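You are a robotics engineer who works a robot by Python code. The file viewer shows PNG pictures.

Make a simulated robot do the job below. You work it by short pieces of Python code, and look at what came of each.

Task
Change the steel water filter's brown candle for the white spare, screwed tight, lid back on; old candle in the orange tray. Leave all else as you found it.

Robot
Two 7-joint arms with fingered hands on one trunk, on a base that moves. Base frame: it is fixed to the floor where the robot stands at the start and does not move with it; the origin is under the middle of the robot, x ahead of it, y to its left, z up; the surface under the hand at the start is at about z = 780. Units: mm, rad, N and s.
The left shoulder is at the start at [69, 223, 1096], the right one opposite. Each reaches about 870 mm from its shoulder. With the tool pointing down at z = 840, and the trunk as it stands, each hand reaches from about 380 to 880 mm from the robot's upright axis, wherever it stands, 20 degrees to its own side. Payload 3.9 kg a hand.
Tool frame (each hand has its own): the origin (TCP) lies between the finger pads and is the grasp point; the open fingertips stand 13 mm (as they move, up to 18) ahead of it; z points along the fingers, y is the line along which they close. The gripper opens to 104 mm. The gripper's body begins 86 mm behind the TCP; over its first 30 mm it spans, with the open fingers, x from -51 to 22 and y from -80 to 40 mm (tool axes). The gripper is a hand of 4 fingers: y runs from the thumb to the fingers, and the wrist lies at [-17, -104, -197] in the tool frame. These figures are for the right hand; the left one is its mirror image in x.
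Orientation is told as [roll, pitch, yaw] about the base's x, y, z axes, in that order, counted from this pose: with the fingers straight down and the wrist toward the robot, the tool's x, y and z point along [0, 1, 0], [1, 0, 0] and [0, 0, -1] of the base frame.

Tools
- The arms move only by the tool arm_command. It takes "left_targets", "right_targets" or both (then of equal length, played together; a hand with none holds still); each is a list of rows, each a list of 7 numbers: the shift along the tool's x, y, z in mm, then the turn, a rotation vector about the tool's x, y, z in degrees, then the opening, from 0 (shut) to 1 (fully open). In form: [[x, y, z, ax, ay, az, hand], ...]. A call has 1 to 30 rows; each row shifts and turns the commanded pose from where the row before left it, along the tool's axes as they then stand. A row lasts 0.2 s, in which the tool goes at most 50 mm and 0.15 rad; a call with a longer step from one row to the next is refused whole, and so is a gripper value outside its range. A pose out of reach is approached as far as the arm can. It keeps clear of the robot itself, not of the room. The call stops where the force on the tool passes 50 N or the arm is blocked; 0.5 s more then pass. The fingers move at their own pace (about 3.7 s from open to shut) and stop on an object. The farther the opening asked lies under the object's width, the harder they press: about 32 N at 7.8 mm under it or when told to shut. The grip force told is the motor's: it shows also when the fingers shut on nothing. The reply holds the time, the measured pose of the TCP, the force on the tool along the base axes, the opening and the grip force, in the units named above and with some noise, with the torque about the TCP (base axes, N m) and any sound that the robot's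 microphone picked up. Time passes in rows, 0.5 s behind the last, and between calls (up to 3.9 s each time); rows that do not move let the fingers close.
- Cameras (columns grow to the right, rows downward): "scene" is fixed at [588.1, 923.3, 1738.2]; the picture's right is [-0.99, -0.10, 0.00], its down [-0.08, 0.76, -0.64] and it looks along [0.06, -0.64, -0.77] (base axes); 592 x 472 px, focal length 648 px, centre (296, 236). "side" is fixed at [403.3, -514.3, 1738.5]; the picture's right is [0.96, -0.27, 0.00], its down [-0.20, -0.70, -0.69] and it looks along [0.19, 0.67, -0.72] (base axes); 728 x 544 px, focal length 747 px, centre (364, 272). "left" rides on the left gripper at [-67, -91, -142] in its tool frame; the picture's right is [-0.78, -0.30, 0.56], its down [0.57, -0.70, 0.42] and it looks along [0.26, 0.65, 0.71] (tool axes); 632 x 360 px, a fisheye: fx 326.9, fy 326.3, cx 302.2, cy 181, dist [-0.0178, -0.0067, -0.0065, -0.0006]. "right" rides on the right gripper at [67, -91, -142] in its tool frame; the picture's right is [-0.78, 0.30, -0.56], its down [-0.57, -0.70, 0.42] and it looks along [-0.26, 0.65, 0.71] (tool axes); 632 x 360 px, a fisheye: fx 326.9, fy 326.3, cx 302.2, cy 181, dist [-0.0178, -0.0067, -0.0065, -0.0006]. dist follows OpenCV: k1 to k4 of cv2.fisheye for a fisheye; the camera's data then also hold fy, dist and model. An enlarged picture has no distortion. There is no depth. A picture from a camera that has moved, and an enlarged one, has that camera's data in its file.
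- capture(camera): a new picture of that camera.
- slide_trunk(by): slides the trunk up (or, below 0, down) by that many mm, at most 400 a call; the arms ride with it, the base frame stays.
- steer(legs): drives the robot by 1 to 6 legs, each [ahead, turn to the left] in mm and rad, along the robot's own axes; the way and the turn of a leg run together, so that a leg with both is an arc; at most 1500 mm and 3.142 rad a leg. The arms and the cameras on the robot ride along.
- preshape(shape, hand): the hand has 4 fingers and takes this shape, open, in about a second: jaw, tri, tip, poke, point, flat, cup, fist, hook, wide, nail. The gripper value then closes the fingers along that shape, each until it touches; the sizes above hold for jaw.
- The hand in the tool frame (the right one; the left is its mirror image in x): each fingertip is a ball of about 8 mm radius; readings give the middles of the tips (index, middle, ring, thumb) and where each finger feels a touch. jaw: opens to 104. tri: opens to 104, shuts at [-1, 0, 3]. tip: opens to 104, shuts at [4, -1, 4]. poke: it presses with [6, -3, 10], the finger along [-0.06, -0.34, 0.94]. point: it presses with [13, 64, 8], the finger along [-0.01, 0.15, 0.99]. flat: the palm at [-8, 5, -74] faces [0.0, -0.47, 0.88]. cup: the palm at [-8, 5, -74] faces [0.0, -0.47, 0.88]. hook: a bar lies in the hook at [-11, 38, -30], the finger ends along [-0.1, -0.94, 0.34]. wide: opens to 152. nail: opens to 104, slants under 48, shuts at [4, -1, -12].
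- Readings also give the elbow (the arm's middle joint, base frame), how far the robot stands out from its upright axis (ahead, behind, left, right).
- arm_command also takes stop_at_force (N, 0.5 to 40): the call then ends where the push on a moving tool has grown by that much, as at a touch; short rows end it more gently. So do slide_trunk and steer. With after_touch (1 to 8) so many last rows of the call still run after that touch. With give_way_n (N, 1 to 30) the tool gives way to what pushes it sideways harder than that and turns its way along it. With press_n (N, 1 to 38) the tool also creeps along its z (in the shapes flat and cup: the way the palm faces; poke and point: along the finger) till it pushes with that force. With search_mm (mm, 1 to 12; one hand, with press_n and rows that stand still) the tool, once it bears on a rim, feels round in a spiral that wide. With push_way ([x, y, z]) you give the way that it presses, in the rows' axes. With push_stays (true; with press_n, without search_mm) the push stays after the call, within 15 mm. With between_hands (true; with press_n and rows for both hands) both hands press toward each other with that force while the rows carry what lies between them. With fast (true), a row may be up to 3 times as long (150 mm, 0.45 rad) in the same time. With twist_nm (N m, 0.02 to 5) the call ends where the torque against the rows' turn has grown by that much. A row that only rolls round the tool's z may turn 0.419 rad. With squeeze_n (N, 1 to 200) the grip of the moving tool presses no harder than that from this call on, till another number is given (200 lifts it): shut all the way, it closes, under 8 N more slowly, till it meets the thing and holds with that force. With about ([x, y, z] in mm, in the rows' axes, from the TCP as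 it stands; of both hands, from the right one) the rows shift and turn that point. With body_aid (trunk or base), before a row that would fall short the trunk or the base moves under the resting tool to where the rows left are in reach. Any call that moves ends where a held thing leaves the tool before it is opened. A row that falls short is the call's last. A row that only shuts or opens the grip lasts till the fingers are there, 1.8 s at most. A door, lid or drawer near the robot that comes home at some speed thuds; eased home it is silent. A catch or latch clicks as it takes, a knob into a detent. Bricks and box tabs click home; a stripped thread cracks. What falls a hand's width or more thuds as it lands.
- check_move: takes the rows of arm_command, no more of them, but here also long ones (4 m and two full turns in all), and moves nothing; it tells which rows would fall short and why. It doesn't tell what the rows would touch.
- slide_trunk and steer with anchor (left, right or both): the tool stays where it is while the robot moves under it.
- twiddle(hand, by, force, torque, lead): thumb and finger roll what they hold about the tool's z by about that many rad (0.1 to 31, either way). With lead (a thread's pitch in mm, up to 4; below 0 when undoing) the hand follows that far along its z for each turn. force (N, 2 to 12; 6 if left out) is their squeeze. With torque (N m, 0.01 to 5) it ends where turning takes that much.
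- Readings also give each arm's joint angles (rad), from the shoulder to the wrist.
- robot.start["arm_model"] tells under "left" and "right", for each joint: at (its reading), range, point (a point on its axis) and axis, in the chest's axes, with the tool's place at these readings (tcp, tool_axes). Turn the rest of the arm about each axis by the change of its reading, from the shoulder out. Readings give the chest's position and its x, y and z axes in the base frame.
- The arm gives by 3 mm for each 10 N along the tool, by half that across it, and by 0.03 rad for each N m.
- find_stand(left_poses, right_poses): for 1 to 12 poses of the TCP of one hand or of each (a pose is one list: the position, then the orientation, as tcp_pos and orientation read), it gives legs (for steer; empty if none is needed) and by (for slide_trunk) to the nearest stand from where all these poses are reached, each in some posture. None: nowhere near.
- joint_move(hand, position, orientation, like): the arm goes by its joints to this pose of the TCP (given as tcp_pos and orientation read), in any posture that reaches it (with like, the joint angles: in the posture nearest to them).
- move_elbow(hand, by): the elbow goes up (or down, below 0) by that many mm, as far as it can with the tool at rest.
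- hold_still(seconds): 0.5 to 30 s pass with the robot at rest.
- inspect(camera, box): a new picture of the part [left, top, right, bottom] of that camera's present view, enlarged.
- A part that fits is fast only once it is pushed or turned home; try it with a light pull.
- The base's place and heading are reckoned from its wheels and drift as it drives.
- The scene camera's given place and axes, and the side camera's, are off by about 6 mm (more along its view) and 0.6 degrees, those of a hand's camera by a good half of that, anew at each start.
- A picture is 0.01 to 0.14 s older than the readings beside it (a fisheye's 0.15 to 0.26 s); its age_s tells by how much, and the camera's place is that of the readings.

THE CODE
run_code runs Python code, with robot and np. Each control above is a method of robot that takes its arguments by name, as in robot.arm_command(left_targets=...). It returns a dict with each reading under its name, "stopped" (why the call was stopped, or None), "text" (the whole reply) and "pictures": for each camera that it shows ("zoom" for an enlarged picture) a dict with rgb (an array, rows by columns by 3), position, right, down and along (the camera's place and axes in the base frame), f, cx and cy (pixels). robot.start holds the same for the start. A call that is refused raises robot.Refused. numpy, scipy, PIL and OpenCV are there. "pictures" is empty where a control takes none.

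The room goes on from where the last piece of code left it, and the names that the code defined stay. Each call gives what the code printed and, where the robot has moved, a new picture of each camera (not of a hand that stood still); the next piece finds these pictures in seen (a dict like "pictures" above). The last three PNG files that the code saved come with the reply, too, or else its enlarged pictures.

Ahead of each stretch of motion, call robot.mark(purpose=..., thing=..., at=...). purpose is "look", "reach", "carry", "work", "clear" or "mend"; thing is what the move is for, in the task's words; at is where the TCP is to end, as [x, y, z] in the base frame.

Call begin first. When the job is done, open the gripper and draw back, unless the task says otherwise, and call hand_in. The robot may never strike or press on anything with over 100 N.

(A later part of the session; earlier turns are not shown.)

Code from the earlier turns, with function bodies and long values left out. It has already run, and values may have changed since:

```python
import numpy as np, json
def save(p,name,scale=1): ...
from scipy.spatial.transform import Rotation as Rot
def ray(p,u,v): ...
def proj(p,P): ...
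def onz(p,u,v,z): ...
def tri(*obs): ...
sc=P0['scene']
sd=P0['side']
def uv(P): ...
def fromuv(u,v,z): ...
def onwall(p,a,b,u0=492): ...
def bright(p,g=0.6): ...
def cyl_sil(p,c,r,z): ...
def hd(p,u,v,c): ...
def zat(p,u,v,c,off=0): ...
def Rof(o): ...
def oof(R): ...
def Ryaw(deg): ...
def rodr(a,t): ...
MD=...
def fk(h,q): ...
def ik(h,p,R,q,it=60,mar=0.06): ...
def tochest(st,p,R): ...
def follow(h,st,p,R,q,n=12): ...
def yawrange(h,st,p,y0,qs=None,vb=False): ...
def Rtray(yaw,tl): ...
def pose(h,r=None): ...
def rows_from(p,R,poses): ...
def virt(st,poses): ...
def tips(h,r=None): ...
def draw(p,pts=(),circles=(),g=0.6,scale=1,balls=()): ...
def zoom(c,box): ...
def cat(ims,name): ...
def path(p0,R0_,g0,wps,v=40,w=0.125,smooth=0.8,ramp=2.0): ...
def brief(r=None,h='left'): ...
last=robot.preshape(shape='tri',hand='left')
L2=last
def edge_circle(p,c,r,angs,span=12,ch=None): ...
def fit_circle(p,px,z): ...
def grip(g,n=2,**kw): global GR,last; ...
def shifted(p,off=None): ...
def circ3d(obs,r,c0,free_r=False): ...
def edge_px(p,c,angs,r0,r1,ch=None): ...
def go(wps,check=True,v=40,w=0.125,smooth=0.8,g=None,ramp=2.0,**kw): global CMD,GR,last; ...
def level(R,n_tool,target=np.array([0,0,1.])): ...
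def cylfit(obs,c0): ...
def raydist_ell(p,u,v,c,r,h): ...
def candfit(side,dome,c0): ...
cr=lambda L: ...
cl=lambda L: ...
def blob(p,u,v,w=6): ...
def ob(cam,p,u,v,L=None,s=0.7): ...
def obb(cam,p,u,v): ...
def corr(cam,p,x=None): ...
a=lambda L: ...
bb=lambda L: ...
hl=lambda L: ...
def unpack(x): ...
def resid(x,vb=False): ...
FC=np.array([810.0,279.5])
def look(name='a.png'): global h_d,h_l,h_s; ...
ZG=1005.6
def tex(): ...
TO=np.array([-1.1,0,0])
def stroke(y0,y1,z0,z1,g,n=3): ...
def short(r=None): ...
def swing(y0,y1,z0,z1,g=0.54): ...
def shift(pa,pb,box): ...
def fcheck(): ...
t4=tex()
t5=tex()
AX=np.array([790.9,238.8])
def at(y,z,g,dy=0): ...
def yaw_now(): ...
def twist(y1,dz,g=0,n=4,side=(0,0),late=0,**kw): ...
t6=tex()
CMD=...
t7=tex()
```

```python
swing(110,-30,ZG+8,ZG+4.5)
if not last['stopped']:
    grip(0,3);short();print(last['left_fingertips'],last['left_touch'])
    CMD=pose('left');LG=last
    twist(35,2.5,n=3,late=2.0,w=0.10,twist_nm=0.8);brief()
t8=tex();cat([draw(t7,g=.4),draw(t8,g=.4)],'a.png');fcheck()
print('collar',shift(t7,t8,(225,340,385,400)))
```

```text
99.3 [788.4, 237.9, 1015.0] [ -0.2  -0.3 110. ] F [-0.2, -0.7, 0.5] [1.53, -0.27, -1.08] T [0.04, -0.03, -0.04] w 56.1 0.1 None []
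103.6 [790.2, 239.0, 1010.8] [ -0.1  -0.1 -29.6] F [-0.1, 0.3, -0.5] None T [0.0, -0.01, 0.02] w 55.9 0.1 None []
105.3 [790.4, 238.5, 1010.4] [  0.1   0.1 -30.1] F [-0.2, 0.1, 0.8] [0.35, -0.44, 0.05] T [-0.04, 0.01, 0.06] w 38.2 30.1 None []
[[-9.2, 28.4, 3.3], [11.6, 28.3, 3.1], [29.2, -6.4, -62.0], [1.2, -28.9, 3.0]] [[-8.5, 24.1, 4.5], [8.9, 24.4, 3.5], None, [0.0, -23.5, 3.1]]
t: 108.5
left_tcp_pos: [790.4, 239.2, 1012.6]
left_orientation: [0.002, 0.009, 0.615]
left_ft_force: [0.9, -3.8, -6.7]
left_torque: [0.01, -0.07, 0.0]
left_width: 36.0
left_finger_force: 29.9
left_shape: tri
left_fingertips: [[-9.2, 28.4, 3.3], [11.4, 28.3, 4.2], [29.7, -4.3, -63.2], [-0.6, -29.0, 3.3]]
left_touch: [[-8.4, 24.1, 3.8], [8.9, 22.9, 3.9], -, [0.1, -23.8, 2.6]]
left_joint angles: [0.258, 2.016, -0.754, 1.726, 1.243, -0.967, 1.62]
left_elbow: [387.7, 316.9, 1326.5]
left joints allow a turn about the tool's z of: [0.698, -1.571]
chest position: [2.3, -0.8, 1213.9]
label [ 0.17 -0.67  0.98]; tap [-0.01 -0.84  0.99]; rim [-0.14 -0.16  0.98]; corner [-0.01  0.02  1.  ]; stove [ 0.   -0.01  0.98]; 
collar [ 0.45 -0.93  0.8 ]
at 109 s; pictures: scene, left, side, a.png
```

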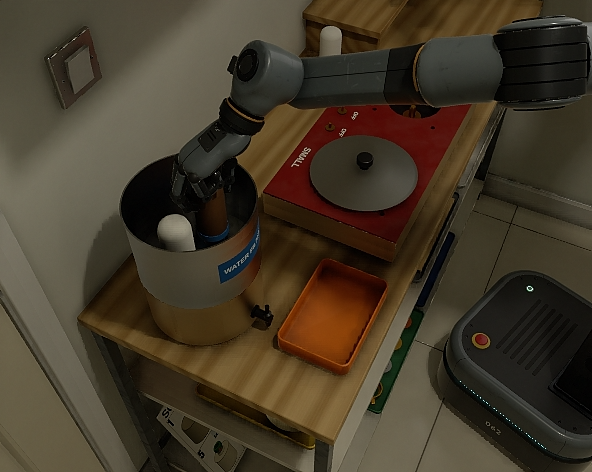

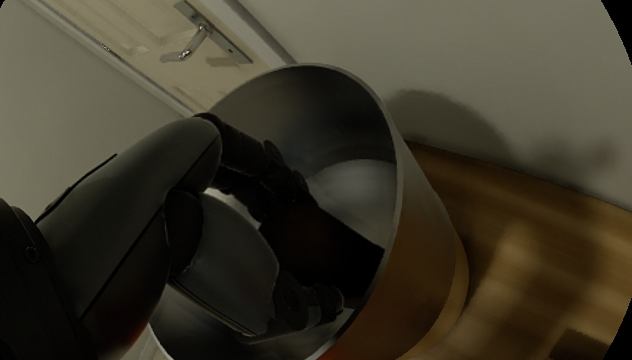

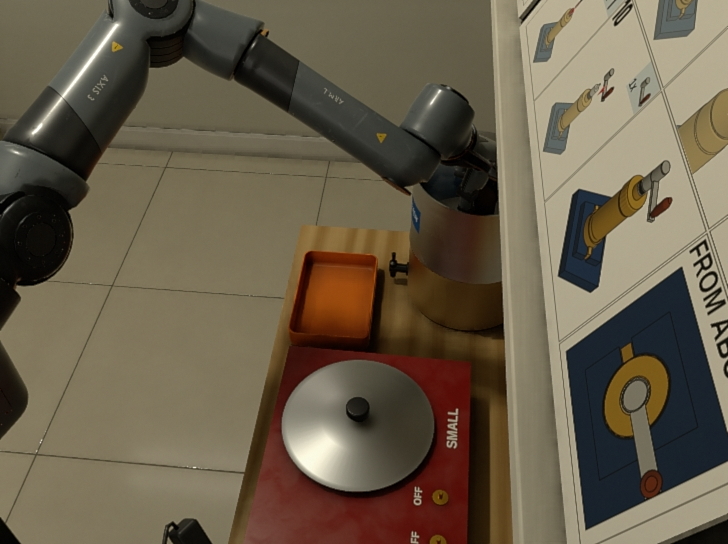

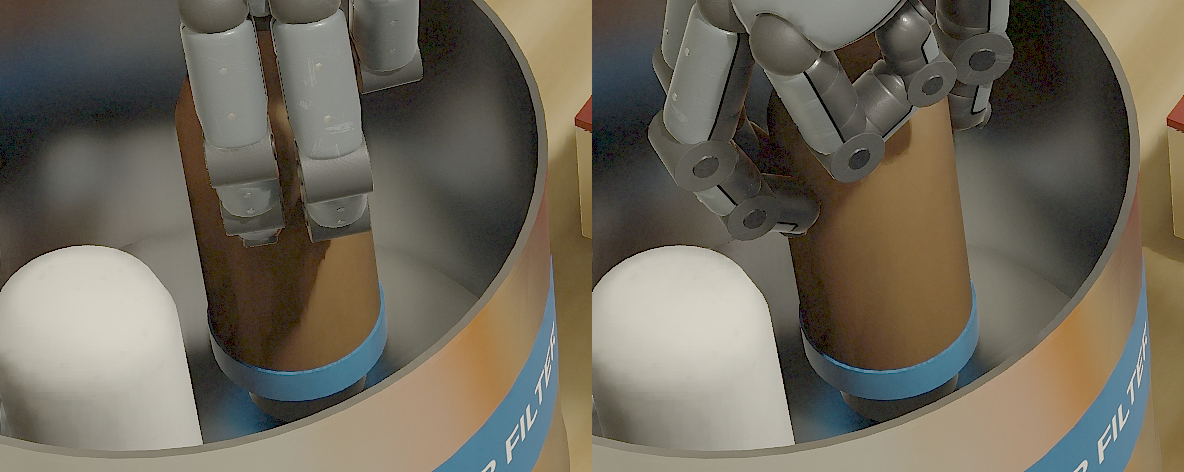

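```python
twist(112,1.0,n=3,side=(0.5,-1.0),w=0.10,twist_nm=0.8);brief()
t9=tex();cat([draw(t8,g=.4),draw(t9,g=.4)],'a.png');fcheck()
print('collar',shift(t8,t9,(225,340,385,400)))
```

```text
t: 112.2
left_tcp_pos: [792.1, 238.3, 1011.4]
left_orientation: [0.008, 0.0, 1.963]
left_ft_force: [-0.3, -3.2, -8.9]
left_torque: [-0.04, -0.06, -0.02]
left_width: 35.4
left_finger_force: 29.8
left_shape: tri
left_fingertips: [[-9.6, 27.5, 3.5], [11.4, 28.3, 4.2], [29.7, -4.3, -63.2], [2.1, -28.4, 3.0]]
left_touch: [[-6.7, 23.6, 3.9], [9.9, 22.8, 4.2], -, [1.5, -23.9, 3.4]]
left_joint angles: [0.833, 1.365, -0.822, 1.005, 1.121, -2.011, 2.381]
left_elbow: [473.4, 228.9, 1204.2]
left joints allow a turn about the tool's z of: [2.094, -0.349]
chest position: [2.0, -0.5, 1215.3]
label [ 0.17 -0.63  0.98]; tap [-0.01 -0.79  0.99]; rim [-0.17 -0.1   0.96]; corner [0.   0.01 1.  ]; stove [ 0.01 -0.02  0.98]; 
collar [ 0.43 -0.89  0.78]
at 112 s; pictures: scene, left, side, a.png
```

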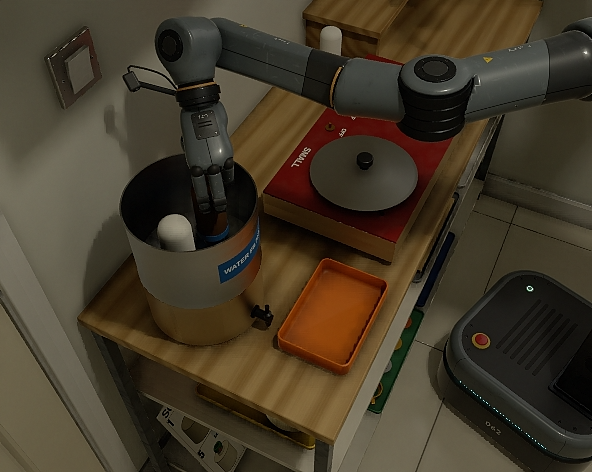

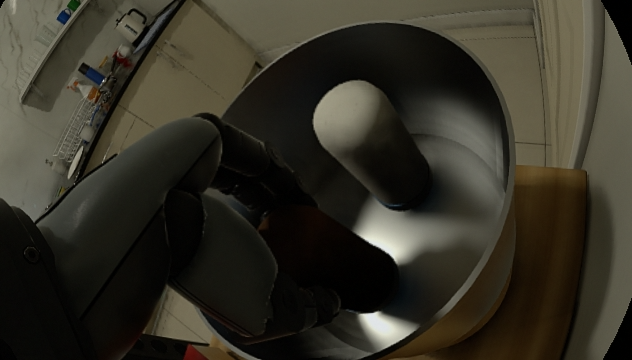

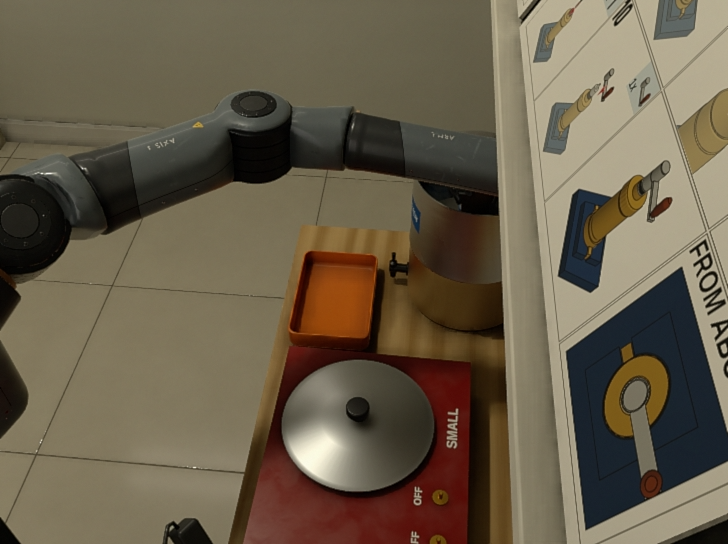

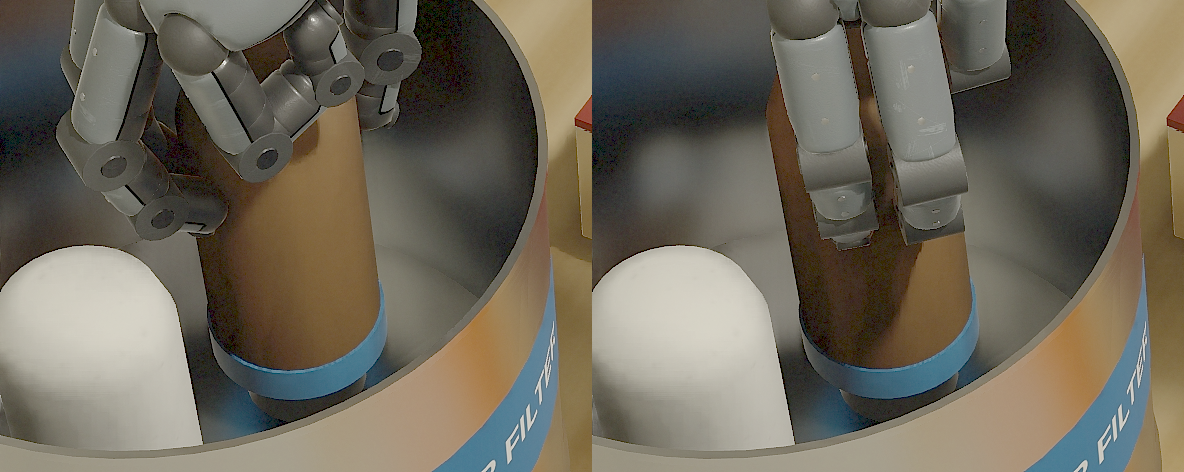

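```python
swing(112,-30,ZG+8,ZG+5.0)
if not last['stopped']:
    grip(0,3);short();print(last['left_fingertips'],last['left_touch'])
    CMD=pose('left');LG=last
    twist(112,2.5,side=(0.5,-1.0),late=2.0,w=0.10,twist_nm=0.8);brief()
t10=tex();cat([draw(t9,g=.4),draw(t10,g=.4)],'a.png');fcheck()
print('collar',shift(t9,t10,(225,340,385,400)))
```

```text
114.9 [792.5, 238.3, 1012.7] [  0.   -0.1 112.5] F [-0.3, -0.4, 0.3] [0.82, -0.13, -0.39] T [0.0, 0.03, -0.01] w 57.4 0.0 None []
119.3 [792.1, 239.8, 1009.8] [  0.   0. -30.] F [0.1, -0.5, 0.5] None T [0.01, 0.03, 0.02] w 57.3 0.2 None []
121.0 [792.0, 239.8, 1009.7] [ -0.2   0.2 -29.9] F [0.1, -0.9, 0.0] [0.34, -0.4, -0.13] T [0.03, 0.0, 0.0] w 37.3 29.7 None []
[[-9.1, 29.1, 3.6], [11.4, 28.2, 3.6], [30.0, -5.7, -61.9], [0.5, -29.0, 3.2]] [[-8.3, 25.8, 3.6], [9.2, 23.3, 4.0], None, [1.6, -22.6, 3.2]]
t: 126.7
left_tcp_pos: [789.7, 237.3, 1010.9]
left_orientation: [-0.004, 0.003, 1.955]
left_ft_force: [3.0, -2.9, -4.4]
left_torque: [-0.04, -0.05, -0.05]
left_width: 35.3
left_finger_force: 29.7
left_shape: tri
left_fingertips: [[-9.1, 28.4, 3.6], [11.1, 27.4, 4.4], [30.2, -3.7, -63.7], [0.0, -30.4, 2.6]]
left_touch: [[-7.9, 23.9, 4.0], [9.2, 22.0, 3.3], -, [-0.5, -24.4, 3.3]]
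left_joint angles: [0.798, 1.377, -0.787, 1.047, 1.117, -2.009, 2.398]
left_elbow: [470.7, 235.3, 1204.5]
left joints allow a turn about the tool's z of: [2.094, -0.349]
chest position: [1.0, -0.9, 1215.7]
label [ 0.18 -0.56  0.97]; tap [-0.02 -0.73  0.99]; rim [-0.16 -0.06  0.96]; corner [0.01 0.01 1.  ]; stove [ 0.01 -0.02  0.98]; 
collar [ 0.55 -2.09  0.72]
at 127 s; pictures: scene, side, a.png
```

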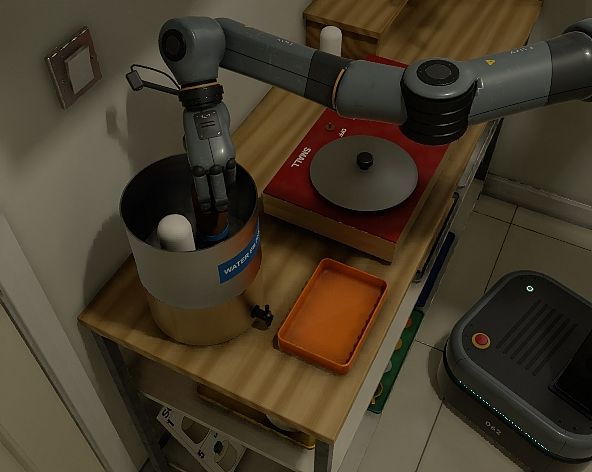

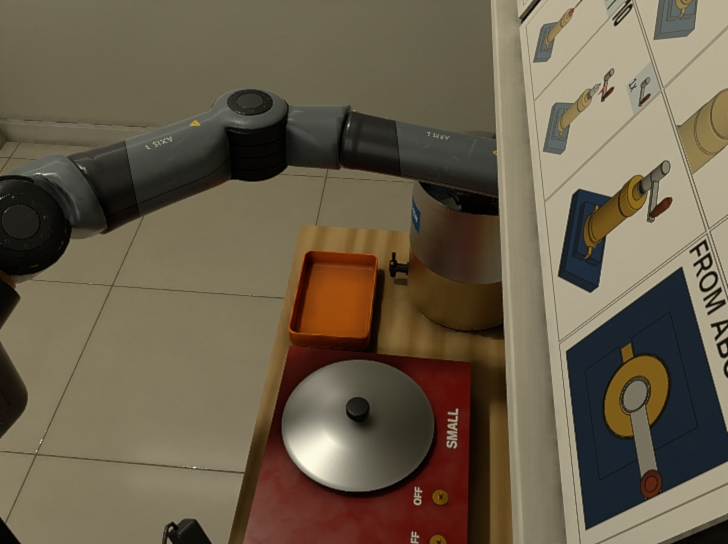

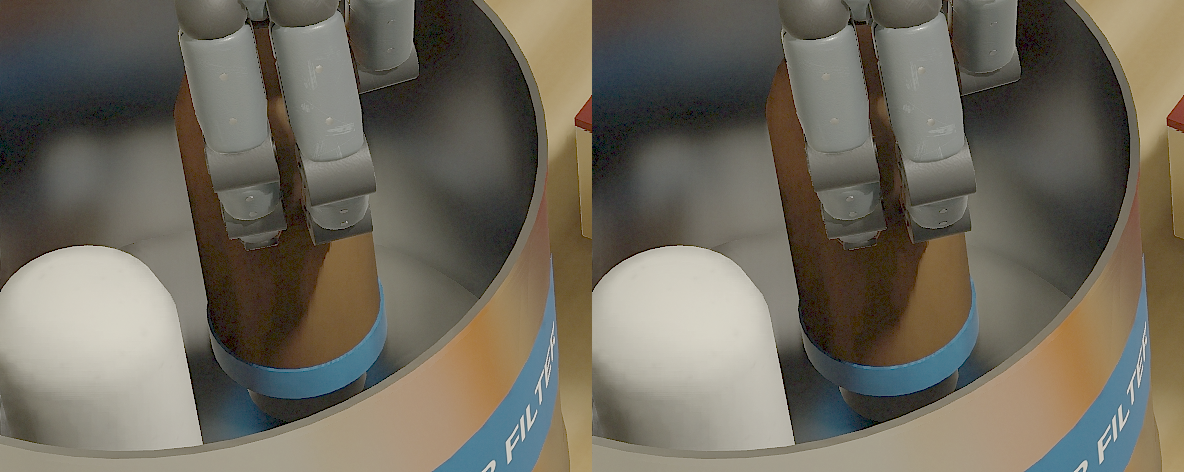

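```python
swing(112,-30,ZG+9,ZG+7.5)
if not last['stopped']:
    grip(0,3);short();print(last['left_fingertips'],last['left_touch'])
    CMD=pose('left');LG=last
    twist(112,2.5,side=(0.8,-1.3),late=2.0,w=0.10,twist_nm=0.8);brief()
t11=tex();cat([draw(t10,g=.4),draw(t11,g=.4)],'a.png');fcheck()
print('collar',shift(t10,t11,(225,340,385,400)))
```

```text
128.8 [789.5, 237.5, 1010.8] [ -0.3   0.1 112.1] F [1.5, 0.0, -0.2] [0.74, -0.39, -0.74] T [-0.01, -0.01, 0.04] w 57.1 0.0 None []
133.2 [791.3, 240.1, 1013.8] [  0.    0.  -29.8] F [-0.2, -0.1, 0.6] None T [-0.02, -0.04, 0.01] w 56.6 0.0 None []
135.1 [791.2, 239.3, 1013.8] [  0.    0.  -29.8] F [0.7, -1.3, -0.4] [0.47, -0.33, 0.0] T [0.0, -0.02, 0.03] w 37.2 29.9 None []
[[-8.5, 29.0, 4.1], [10.6, 27.4, 3.5], [29.7, -6.9, -61.5], [-0.2, -29.0, 3.1]] [[-8.1, 24.6, 3.6], [9.3, 24.5, 3.7], None, [-1.0, -24.4, 2.9]]
t: 140.9
left_tcp_pos: [792.7, 238.2, 1017.4]
left_orientation: [-0.003, 0.003, 1.947]
left_ft_force: [0.1, -0.1, -1.4]
left_torque: [0.01, 0.03, -0.05]
left_width: 35.4
left_finger_force: 29.7
left_shape: tri
left_fingertips: [[-8.5, 29.0, 4.1], [11.3, 26.5, 3.6], [30.5, -5.4, -63.2], [-1.2, -30.1, 2.9]]
left_touch: [[-9.1, 24.0, 3.3], [9.2, 23.4, 4.2], -, [-0.4, -23.9, 2.8]]
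left_joint angles: [0.831, 1.374, -0.815, 1.023, 1.115, -2.009, 2.377]
left_elbow: [472.7, 228.7, 1208.7]
left joints allow a turn about the tool's z of: [2.094, -0.349]
chest position: [0.5, -0.8, 1214.5]
label [ 0.17 -0.55  0.97]; tap [-0.03 -0.71  0.99]; rim [-0.19 -0.06  0.96]; corner [-0.01  0.01  1.  ]; stove [ 0.01 -0.02  0.98]; 
collar [-6.99 -6.96  0.63]
at 141 s; pictures: scene, left, side, a.png
```

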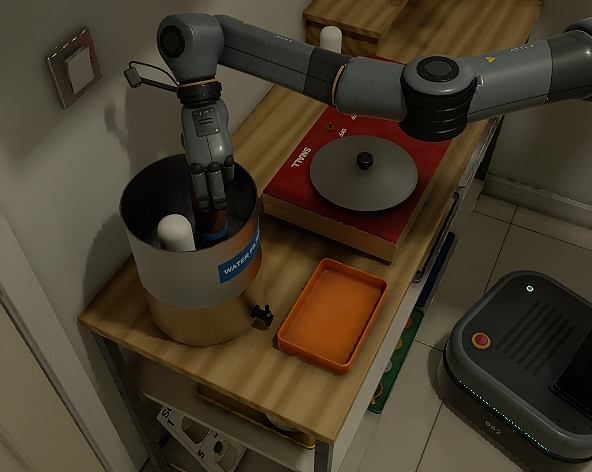

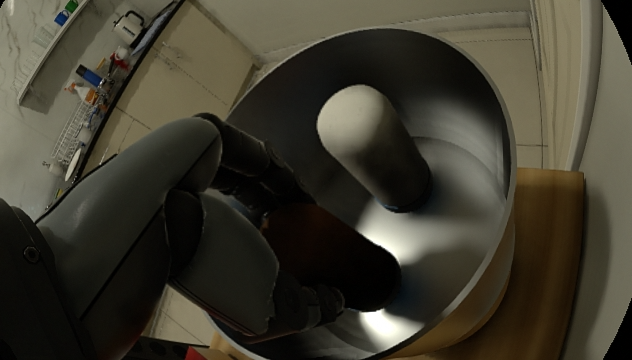

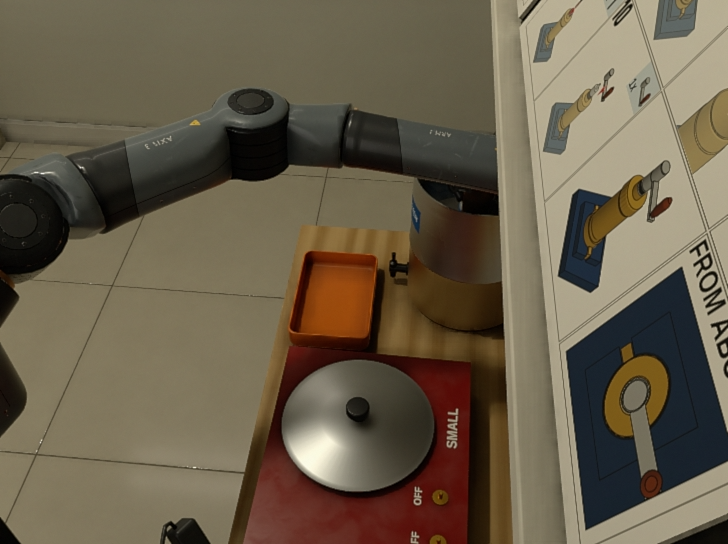

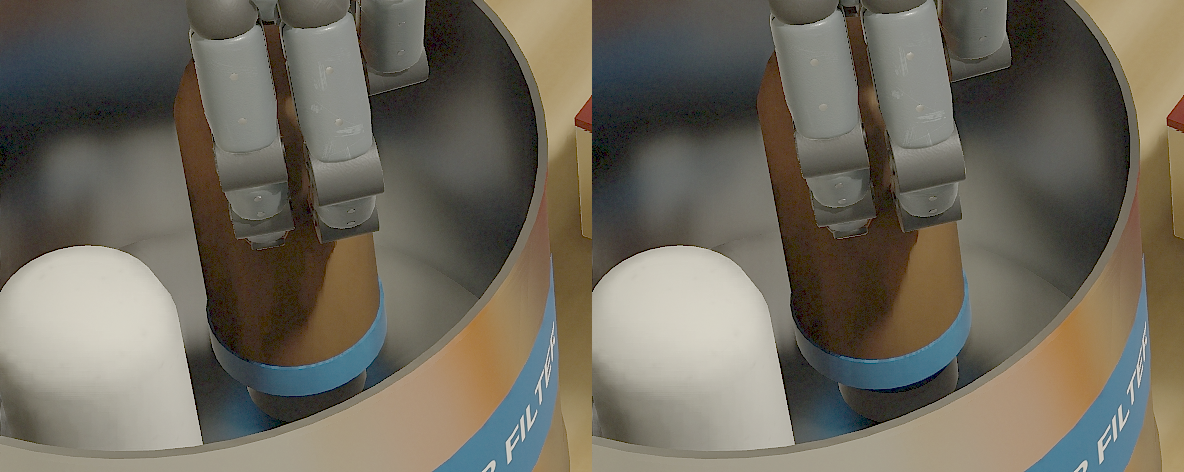

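```python
P8=dict(seen);L8=last
w_s=zoom('scene',[0,0,240,260]);ref_l=zoom('left',[230,170,440,350]);ref_t=t11
cat([draw(w_s,g=.7,scale=1.5),draw(ref_l,g=.35)],'a.png')
SC=corr('scene',sc);SD=corr('side',sd)
TC=[tri((SC,*a_),(SD,*b_)) for a_,b_ in [((324,257),(372,341)),((276,337),(378,254)),((348,370),(304,250)),((390,281),(287,334))]]
print(TC);TRC=np.mean([t[0] for t in TC],0);print(TRC,uv(TRC))
print(uv(P8['left']['position']))
```

```text
[(array([611.1, 190.4, 812.1]), [3.2, 3.2]), (array([677.4, 368.7, 817.4]), [0.6, 0.6]), (array([556.8, 417.6, 814.9]), [0.2, 0.2]), (array([488.8, 238.3, 816.5]), [0.7, 0.7])]
[583.525 303.75  815.225] [  92. -203.  815.]
[ 421. -209. 1160.]
at 141 s; pictures: a.png
```

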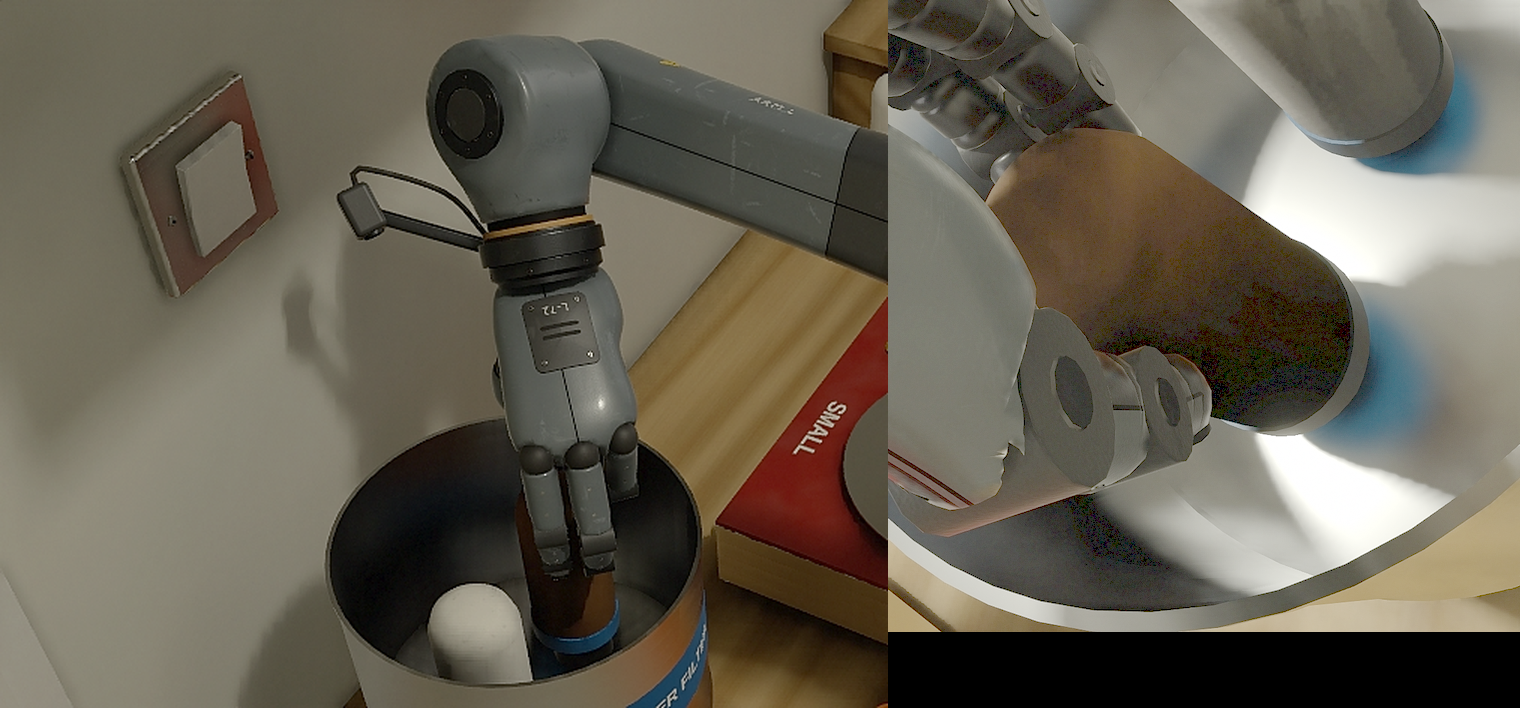

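```python
W=corr('scene',w_s)
print('wall u',uv(onz(SC,77,318,783)),uv(onz(SC,305,53,783)))
cp=corr('left',P8['left'])['position'];cp=cp-np.array(P8['left']['along'])*14;print('cam',uv(cp),proj(W,cp)*1.5)
for u0 in (488,494):
    s1=uv(onwall(W,298/1.5,312/1.5,u0));s2=uv(onwall(W,290/1.5,255/1.5,u0));s3=uv(onwall(W,60/1.5,450/1.5,u0));c=uv(cp);k=(c[2]-s1[2])/(s1[0]-c[0])
    z=(s2[2]+k*(u0-218-0.168*1738))/(1-k*0.168);print(s1,s2,s3,k,z)
def Rtray(yaw,tl): return Ryaw(yaw)@rodr([0,1,0],np.radians(-tl))
p=CMD[0]
wp=[(p+[-1,0,25],Ryaw(108),0),([793,243,1090],Ryaw(60),0),([785,245,1165],Ryaw(15),0),([660,325,1165],Rtray(-10,20),0),([600,345,1080],Rtray(-21,45),0)]
ps=path(*CMD,0,wp,v=40,w=0.135);print(len(ps),robot.check_move(left_targets=rows_from(*CMD,ps))['text'])
print(robot.check_move(left_targets=rows_from(*CMD,wp+[([597,338,850],Rtray(-21,60),0)]))['text'])
```

```text
wall u [494.  -9. 783.] [ 477. -895.  783.]
cam [ 428. -207. 1169.] [[360.776 224.971]]
[ 488. -206. 1090.] [ 488. -211. 1126.] [ 488.  -28. 1135.] 1.3166666666666667 1408.647149460709
[ 494. -211. 1084.] [ 494. -217. 1120.] [ 494.  -32. 1129.] 1.2878787878787878 1402.965197215777
23 left hand would fall short: row 19 (row 19: joint 2 at its end (1 is at the shoulder); short by 30.0 mm and 0.122 rad; another posture of the arm reaches the last pose; with body_aid the robot looks for a place from which the rows are in reach)
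left fingertips at the last pose, as now bent (base frame): [[624.0, 328.0, 1083.0], [627.0, 342.0, 1069.0], [620.0, 410.0, 1104.0], [571.0, 355.0, 1078.0]]
left hand would fall short: row 4, 5, 6 (row 4: joint 2 at its end (1 is at the shoulder); short by 19.0 mm and 0.07 rad; another posture of the arm reaches the last pose; with body_aid the robot looks for a place from which the rows are in reach)
left fingertips at the last pose, as now bent (base frame): [[622.0, 322.0, 855.0], [624.0, 333.0, 838.0], [619.0, 408.0, 856.0], [569.0, 348.0, 849.0]]
at 141 s; pictures: scene, side
```

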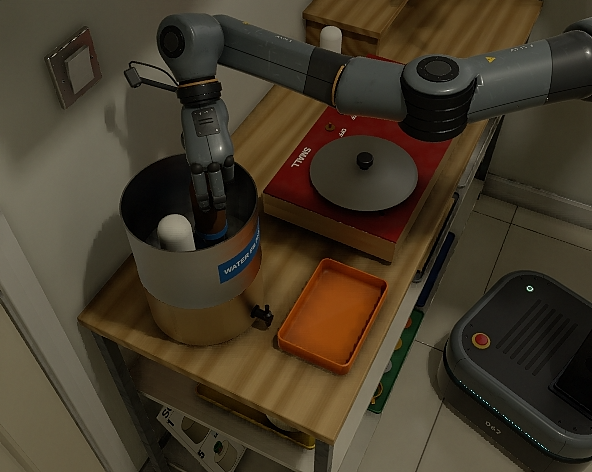

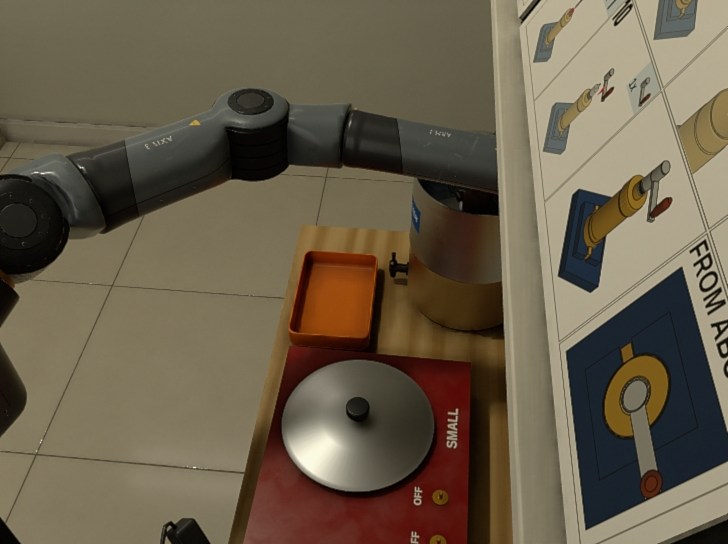

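```python
def Rh(yaw,back=0,tl=0): return Ryaw(yaw)@rodr([1,0,0],np.radians(-back))@rodr([0,1,0],np.radians(-tl))
WR=np.array([17,-104,-197.])
print(Rh(0,20)@WR)
WC=2*FC-np.array([791.3,239.6])
def clear(ps,z_top=-28,z_bot=88,stem=102):
    out=[]
    t=np.linspace(0,2*np.pi,24,endpoint=False)
    C=np.vstack([np.c_[27*np.cos(t),27*np.sin(t),0*t+z] for z in np.linspace(z_top+10,z_bot,14)]+[np.c_[10*np.cos(t),10*np.sin(t),0*t+stem]])
    H=np.array([[0,-42,10],[0,-48,-15],[0,-50,-32],[0,-54,-50],[-20,42,12],[22,42,12],[-20,53,-4],[22,53,-4],[-22,62,-35],[24,62,-35],[45,35,-18],[45,0,-22]])
    for p,R,_ in ps:
        o=[]
        for Pts in (C,H):
            X=p+Pts@R.T;r=np.hypot(*(X[:,:2]-FC).T);o.append(np.hypot(np.maximum(np.abs(r-100)-2,0),np.maximum(X[:,2]-1041,0)).min())
            r=np.hypot(*(X[:,:2]-WC).T);o.append((np.hypot(r,np.maximum(X[:,2]-1010,0))-25).min())
        out.append([*uv(p),*uv(p+R@WR),*np.round(o)])
    return np.array(out)
p=CMD[0]
opts={}
for ytop,bk,ym,zm,yt in ((40,18,20,1130,0),(40,18,25,1110,-10),(55,15,35,1120,0),(30,20,10,1120,-15)):
    wp=[(p+[-1,0,22],Ryaw(108),0),([788,243,1080],Rh((108+ytop)/2,bk*.3),0),([765,240,1155],Rh(ytop,bk),0),([640,290,1160],Rh((ym+ytop)/2,bk*.6,12),0),([595,330,zm-80],Rh(ym,0,35),0),([595,340,900],Rh(yt,0,60),0)]
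    ps=path(*CMD,0,wp,v=42,w=0.135);opts[(ytop,ym,yt)]=wp
    print(ytop,bk,ym,zm,yt,len(ps),robot.check_move(left_targets=rows_from(*CMD,ps[:29]+[([595,340,845],Rh(yt,0,60),0)]))['text'].split('\n')[0]);print(clear(ps)[:,6:].min(0),clear(ps)[:,5].max())
print(clear(path(*CMD,0,opts[(40,20,0)],v=42,w=0.135)))
```

```text
[-165.106   17.     149.549]
40 18 20 1130 0 23 left hand would fall short: row 13, 14, 15, 16, 17, 18, 19, 20, 21, 22, 23, 24 (row 13: joint 2 at its end (1 is at the shoulder); short by 9.0 mm and 0.017 rad; another posture of the arm reaches the last pose; with body_aid the robot looks for a place from which the rows are in reach)
[17. 26. 11. 24.] 1322.0
40 18 25 1110 -10 24 left hand would fall short: row 13, 14, 15, 16, 17, 18, 19, 20, 21, 22, 23, 24, 25 (row 13: joint 2 at its end (1 is at the shoulder); short by 14.0 mm and 0.035 rad; another posture of the arm reaches the last pose; with body_aid the robot looks for a place from which the rows are in reach)
[18. 26. 11. 24.] 1321.0
55 15 35 1120 0 22 left hand would fall short: row 12, 13, 14, 15, 16, 17, 18, 19, 20, 21, 22, 23 (row 12: joint 2 at its end (1 is at the shoulder); short by 30.0 mm and 0.087 rad; another posture of the arm reaches the last pose; with body_aid the robot looks for a place from which the rows are in reach)
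[18. 28. 11. 24.] 1327.0
30 20 10 1120 -15 25 left hand would fall short: row 14, 15, 16, 17, 18, 19, 20, 21, 22, 23, 24, 25, 26 (row 14: joint 2 at its end (1 is at the shoulder); short by 7.0 mm and 0.017 rad; another posture of the arm reaches the last pose; with body_aid the robot looks for a place from which the rows are in reach)
[17. 24. 11. 24.] 1318.0
[[ 309. -190. 1024.  365. -280. 1221.   25.   38.   11.   24.]
 [ 308. -190. 1040.  356. -287. 1236.   25.   37.   15.   25.]
 [ 307. -189. 1053.  343. -295. 1246.   26.   35.   15.   29.]
 [ 306. -188. 1062.  329. -301. 1253.   28.   32.   17.   34.]
 [ 305. -187. 1071.  314. -306. 1260.   30.   30.   22.   41.]
 [ 303. -187. 1081.  298. -311. 1267.   31.   27.   30.   52.]
 [ 300. -188. 1095.  278. -318. 1276.   32.   26.   40.   67.]
 [ 296. -190. 1110.  256. -324. 1285.   34.   28.   53.   84.]
 [ 292. -193. 1126.  233. -328. 1294.   37.   36.   66.  101.]
 [ 285. -195. 1141.  208. -328. 1303.   39.   47.   79.  117.]
 [ 268. -196. 1152.  175. -322. 1311.   34.   58.   89.  131.]
 [ 235. -196. 1156.  128. -307. 1318.   23.   77.   98.  143.]
 [ 196. -196. 1157.   76. -288. 1322.   17.  101.  111.  157.]
 [ 161. -194. 1151.   30. -265. 1318.   25.  122.  108.  169.]
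 [ 137. -190. 1132.   -4. -237. 1299.   32.  135.   96.  169.]
 [ 121. -184. 1103.  -29. -205. 1268.   44.  144.   78.  164.]
 [ 106. -179. 1073.  -51. -173. 1232.   57.  156.   68.  161.]
 [  96. -175. 1041.  -67. -142. 1190.   67.  166.   66.  158.]
 [  92. -172. 1007.  -75. -113. 1143.   73.  172.   67.  155.]
 [  91. -169.  971.  -77.  -85. 1092.   77.  177.   68.  153.]
 [  90. -167.  936.  -76.  -59. 1039.   81.  180.   68.  152.]
 [  90. -165.  909.  -73.  -41.  998.   85.  181.   69.  151.]
 [  89. -165.  900.  -72.  -35.  984.   86.  182.   69.  151.]]
at 141 s; pictures: scene, side
```

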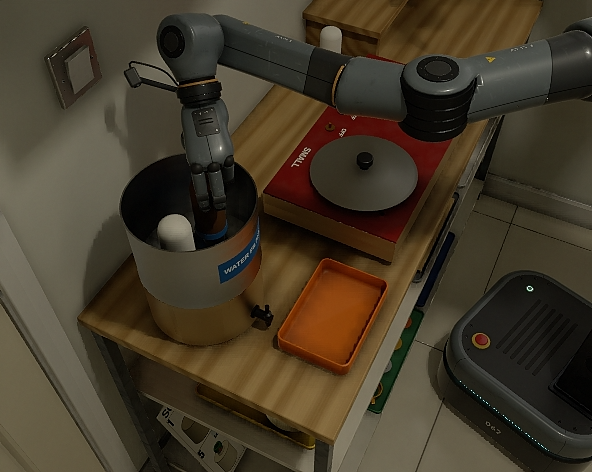

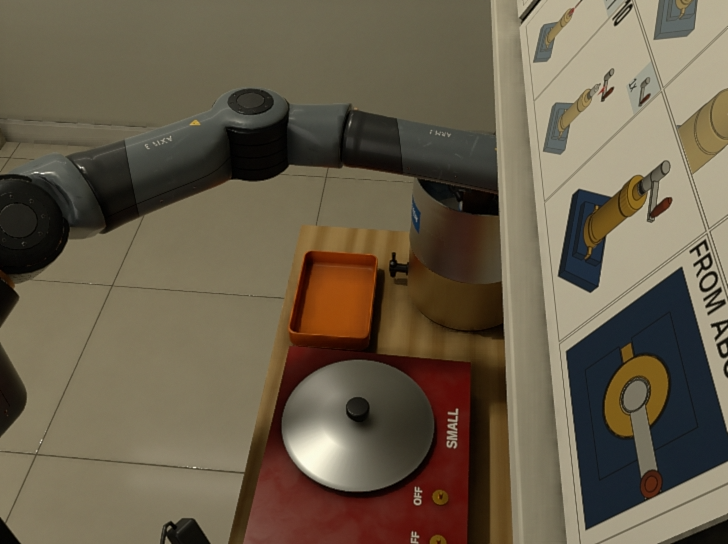

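```python
ST=(0.5,0,-0.702,1214)
def elb(q): return rodr([0,0,1],ST[2])@fk('left',q)[2][3]+[0,0,ST[3]]
def selfmotion(p,R,q0,step=0.25):
    pc,Rc=tochest(ST,p,R);out=[]
    q0,e=ik('left',pc,Rc,q0,mar=0.01)
    if e>5e-3: return []
    for sg in (-1,1):
        q=q0.copy();prev=None;o=[]
        for k in range(25):
            P,Q,pts,axs=fk('left',q);J=np.vstack([np.cross(axs,P-pts).T/250,axs.T]);n=np.linalg.svd(J)[2][-1]
            n*=np.sign(n@prev) if prev is not None else sg*np.sign(n[0]);prev=n
            q2,e=ik('left',pc,Rc,q+step*n,mar=0.01)
            if e>5e-3 or (q2-q)@n<step*.3: break
            q=q2;o.append(q)
        out=o[::-1]+[q0] if sg<0 else out+o
    return out
qlow=np.array(L2['left_joint angles'])
for n,p_,R_ in [('top',[765,240,1155],Rh(40,18)),('mid',[640,290,1160],Rh(30,10,12)),('mid2',[595,330,1050],Rh(20,0,35)),('tray0',[595,340,850],Rh(0,0,60)),('tray-15',[595,340,850],Rh(-15,0,60))]:
    qlow,e=follow('left',ST,p_,R_,qlow);print(n,qlow.round(2),round(e,4),elb(qlow).round(0))
    for q in selfmotion(p_,R_,qlow)[::3]: print('      ',q.round(2),elb(q).round(0))
```

```text
top [-0.42  1.51  0.54  1.88  0.62 -1.65  1.45] 0.0 [ 368.  360. 1211.]
       [-0.86  1.66  0.84  1.88  0.76 -1.53  1.58] [ 356.  364. 1267.]
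       [-0.59  1.58  0.64  1.89  0.69 -1.6   1.51] [ 362.  363. 1236.]
       [-0.18  1.34  0.44  1.87  0.45 -1.74  1.3 ] [ 381.  343. 1159.]
       [ 0.12  1.04  0.43  1.83  0.1  -1.83  1.  ] [ 403.  283. 1083.]
       [ 0.46  0.65  0.58  1.75 -0.4  -1.76  0.57] [ 425.  162. 1032.]
       [ 0.84  0.32  0.89  1.7  -0.86 -1.5   0.22] [ 432.   28. 1057.]
       [ 1.23  0.14  1.26  1.67 -1.2  -1.18  0.01] [ 426.  -62. 1136.]
       [ 1.61  0.1   1.64  1.66 -1.5  -0.85 -0.08] [ 411. -102. 1235.]
       [ 1.91  0.17  1.95  1.66 -1.81 -0.57 -0.04] [ 396.  -99. 1319.]
       [ 2.08  0.25  2.13  1.68 -2.11 -0.39  0.1 ] [ 387.  -83. 1368.]
mid [-0.63  0.94  1.11  2.3   0.77 -1.65  1.06] 0.0 [ 253.  390. 1101.]
       [-0.85  0.99  1.19  2.31  0.86 -1.52  1.17] [ 228.  411. 1144.]
       [-0.49  0.9   1.07  2.3   0.7  -1.73  0.99] [ 270.  372. 1076.]
       [-0.26  0.82  1.02  2.28  0.55 -1.85  0.84] [ 304.  332. 1039.]
mid2 [-0.55  0.45  1.26  2.21  1.14 -1.45  0.63] 0.0 [ 173.  329. 1004.]
       [-0.85  0.55  1.19  2.22  1.3  -1.17  0.72] [ 128.  376. 1070.]
       [-0.55  0.45  1.26  2.21  1.14 -1.45  0.63] [ 174.  329. 1004.]
       [-0.21  0.39  1.36  2.2   0.95 -1.73  0.48] [241. 265. 963.]
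tray0 [-0.38  0.46  1.2   1.36  1.65 -1.46 -0.18] 0.0 [215. 303. 983.]
       [-0.78  0.81  0.71  1.27  2.39 -1.06 -0.41] [ 201.  391. 1087.]
       [-0.69  0.69  0.84  1.31  2.15 -1.15 -0.3 ] [ 193.  371. 1053.]
       [-0.48  0.51  1.08  1.35  1.8  -1.36 -0.2 ] [ 203.  325. 1001.]
       [-0.2   0.4   1.39  1.37  1.42 -1.63 -0.19] [246. 266. 964.]
       [-0.01  0.4   1.58  1.35  1.19 -1.79 -0.23] [284. 234. 959.]
tray-15 [-0.37  0.72  1.03  1.03  1.83 -1.61 -0.39] 0.0 [ 266.  338. 1026.]
       [-0.6   1.02  0.55  0.93  2.48 -1.37 -0.59] [ 273.  383. 1100.]
       [-0.54  0.9   0.72  0.98  2.25 -1.43 -0.5 ] [ 264.  373. 1073.]
       [-0.37  0.73  1.02  1.03  1.84 -1.6  -0.39] [ 266.  338. 1027.]
       [-0.18  0.63  1.28  1.05  1.5  -1.78 -0.37] [ 289.  301. 1001.]
at 141 s; pictures: none, as the robot has not moved
```

```python
q=np.array(last['left_joint angles'])
for n,p_,R_ in [('now',CMD[0],CMD[1]),('half',[788,243,1080],Rh(74,5)),('top',[765,240,1155],Rh(40,18))]:
    q,e=follow('left',ST,p_,R_,q);print(n,q.round(2),round(e,4),elb(q).round(0))
    for q_ in selfmotion(p_,R_,q)[::2]: print('      ',q_.round(2),elb(q_).round(0))
```

```text
now [ 1.44  1.47 -1.83  1.06  1.62 -1.76  2.45] 0.0 [ 476.  211. 1281.]
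       [ 1.12  1.47 -1.33  1.05  1.4  -1.88  2.44] [ 475.  225. 1249.]
       [ 1.25  1.48 -1.53  1.06  1.49 -1.84  2.44] [ 476.  221. 1262.]
       [ 1.44  1.47 -1.84  1.06  1.62 -1.76  2.45] [ 476.  211. 1281.]
       [ 1.61  1.43 -2.12  1.05  1.75 -1.69  2.44] [ 477.  198. 1299.]
half [ 1.47  1.8  -1.72  1.56  1.21 -1.64  2.04] 0.0 [ 425.  288. 1307.]
       [ 0.39  1.61 -0.39  1.5   0.95 -1.85  1.92] [ 431.  299. 1232.]
       [ 0.48  1.68 -0.54  1.51  1.03 -1.8   1.96] [ 429.  299. 1251.]
       [ 0.68  1.75 -0.81  1.53  1.12 -1.74  1.99] [ 427.  297. 1272.]
       [ 0.96  1.79 -1.15  1.55  1.17 -1.69  2.02] [ 426.  294. 1289.]
       [ 1.28  1.8  -1.51  1.56  1.2  -1.66  2.03] [ 425.  290. 1301.]
       [ 1.59  1.8  -1.85  1.56  1.22 -1.63  2.05] [ 424.  286. 1312.]
       [ 1.8   1.79 -2.09  1.56  1.24 -1.6   2.06] [ 424.  283. 1320.]
top [ 1.29  2.17 -1.49  2.01  0.89 -1.36  1.71] 0.0 [ 341.  348. 1330.]
       [ 0.29  2.39 -0.73  1.99  1.15 -1.06  1.88] [ 326.  292. 1415.]
       [ 0.44  2.32 -0.81  2.    1.1  -1.14  1.84] [ 329.  309. 1396.]
       [ 0.74  2.23 -1.03  2.    1.01 -1.24  1.79] [ 334.  330. 1368.]
       [ 1.09  2.18 -1.32  2.01  0.93 -1.33  1.73] [ 339.  343. 1342.]
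       [ 1.45  2.16 -1.62  2.    0.86 -1.39  1.69] [ 342.  350. 1321.]
       [ 1.75  2.17 -1.88  1.99  0.79 -1.43  1.65] [ 345.  354. 1303.]
       [ 1.97  2.18 -2.08  1.98  0.75 -1.47  1.62] [ 348.  356. 1289.]
       [ 2.12  2.2  -2.19  1.97  0.71 -1.49  1.59] [ 349.  357. 1278.]
at 141 s; pictures: none, as the robot has not moved
```

```python
def ik0(p,R,q,it=40,mar=0.0):
    m=MD['left'];q=np.array(q,float);lo=m['rg'][:,0]+mar;hi=m['rg'][:,1]-mar
    for k in range(it):
        P,Q,pts,axs=fk('left',q);e=np.r_[(p-P)/250,Rot.from_matrix(R@Q.T).as_rotvec()]
        if np.linalg.norm(e)<3e-4: break
        J=np.vstack([np.cross(axs,P-pts).T/250,axs.T]);free=np.ones(7)
        for _ in range(3):
            Jf=J*free;dq=Jf.T@np.linalg.solve(Jf@Jf.T+3e-4*np.eye(6),e);bad=((q<=lo+1e-9)&(dq<0))|((q>=hi-1e-9)&(dq>0))
            if not bad.any():break
            free[bad]=0
        q=np.clip(q+dq*min(1,0.2/max(np.abs(dq).max(),1e-9)),lo,hi)
    return q,np.linalg.norm(e)
def follow0(p,R,q,n=12):
    p,R=tochest(ST,p,R);P,Q,_,_=fk('left',q);rv=Rot.from_matrix(R@Q.T).as_rotvec()
    for s in np.linspace(0,1,n+1)[1:]: q,e=ik0(P+(p-P)*s,Rot.from_rotvec(rv*s).as_matrix()@Q,q)
    return q,e
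def selfmotion(p,R,q0,step=0.15):
    pc,Rc=tochest(ST,p,R);out=[]
    for sg in (-1,1):
        q=q0.copy();prev=None;o=[]
        for k in range(45):
            P,Q,pts,axs=fk('left',q);J=np.vstack([np.cross(axs,P-pts).T/250,axs.T]);n=np.linalg.svd(J)[2][-1]
            n*=np.sign(n@prev) if prev is not None else sg*np.sign(n[0]);prev=n
            q2,e=ik0(pc,Rc,np.clip(q+step*n,*MD['left']['rg'].T))
            if e>5e-3 or (q2-q)@n<step*.3: break
            q=q2;o.append(q)
        out=o[::-1]+[q0] if sg<0 else out+o
    return out
q=np.array(last['left_joint angles'])
for n,p_,R_ in [('now',CMD[0],CMD[1]),('half',[788,243,1080],Rh(74,5)),('3/4',[778,242,1115],Rh(57,12)),('top',[765,240,1155],Rh(40,18))]:
    q,e=follow0(p_,R_,q);print(n,q.round(2),round(e,4),elb(q).round(0))
    for q_ in selfmotion(p_,R_,q)[::4]: print('      ',q_.round(2),elb(q_).round(0))
```

```text
now [ 0.85  1.38 -0.86  1.02  1.14 -2.01  2.39] 0.0 [ 475.  228. 1210.]
       [ 0.85  1.38 -0.86  1.02  1.14 -2.01  2.39] [ 475.  228. 1210.]
       [ 1.11  1.47 -1.31  1.05  1.39 -1.89  2.44] [ 475.  226. 1247.]
       [ 1.4   1.47 -1.78  1.06  1.59 -1.78  2.45] [ 476.  213. 1278.]
       [ 1.67  1.4  -2.24  1.04  1.81 -1.65  2.43] [ 478.  190. 1306.]
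half [ 0.69  1.75 -0.83  1.53  1.12 -1.74  2.  ] 0.0 [ 427.  297. 1273.]
       [ 0.34  1.31 -0.06  1.43  0.55 -2.01  1.72] [ 439.  278. 1157.]
       [ 0.35  1.55 -0.3   1.48  0.88 -1.89  1.89] [ 433.  298. 1216.]
       [ 0.6   1.73 -0.72  1.53  1.09 -1.76  1.98] [ 428.  298. 1266.]
       [ 0.97  1.79 -1.17  1.55  1.17 -1.69  2.02] [ 426.  293. 1289.]
       [ 1.37  1.8  -1.61  1.56  1.2  -1.65  2.04] [ 425.  289. 1304.]
       [ 1.77  1.79 -2.06  1.56  1.24 -1.6   2.05] [ 424.  283. 1319.]
       [ 2.15  1.74 -2.51  1.54  1.3  -1.54  2.07] [ 423.  273. 1338.]
3/4 [ 0.62  1.98 -0.85  1.79  1.08 -1.53  1.89] 0.0 [ 388.  317. 1322.]
       [-0.37  2.56 -0.32  1.74  1.62 -1.01  2.  ] [ 372.  202. 1431.]
       [-0.18  2.26 -0.27  1.75  1.35 -1.29  1.97] [ 379.  273. 1386.]
       [ 0.18  2.03 -0.45  1.76  1.14 -1.49  1.91] [ 386.  311. 1334.]
       [ 0.62  1.98 -0.85  1.79  1.08 -1.53  1.89] [ 388.  317. 1322.]
       [ 1.05  1.97 -1.27  1.8   1.04 -1.54  1.88] [ 389.  319. 1318.]
       [ 1.47  1.97 -1.69  1.8   1.   -1.56  1.88] [ 390.  320. 1314.]
       [ 1.9   1.97 -2.11  1.79  0.96 -1.57  1.87] [ 390.  321. 1311.]
       [ 2.33  1.98 -2.52  1.77  0.93 -1.58  1.86] [ 390.  321. 1306.]
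top [ 0.62  2.26 -0.94  2.    1.04 -1.21  1.81] 0.0 [ 332.  324. 1377.]
       [ 0.05  2.57 -0.64  1.98  1.27 -0.88  1.95] [ 321.  246. 1448.]
       [ 0.41  2.34 -0.79  1.99  1.11 -1.12  1.85] [ 328.  306. 1400.]
       [ 0.85  2.21 -1.11  2.    0.98 -1.27  1.77] [ 336.  335. 1359.]
       [ 1.29  2.17 -1.49  2.01  0.89 -1.36  1.71] [ 341.  348. 1330.]
       [ 1.73  2.17 -1.87  2.    0.8  -1.43  1.65] [ 345.  354. 1304.]
       [ 2.18  2.21 -2.24  1.97  0.7  -1.5   1.58] [ 350.  357. 1273.]
       [ 2.62  2.32 -2.56  1.92  0.55 -1.59  1.46] [ 357.  352. 1226.]
at 141 s; pictures: none, as the robot has not moved
```

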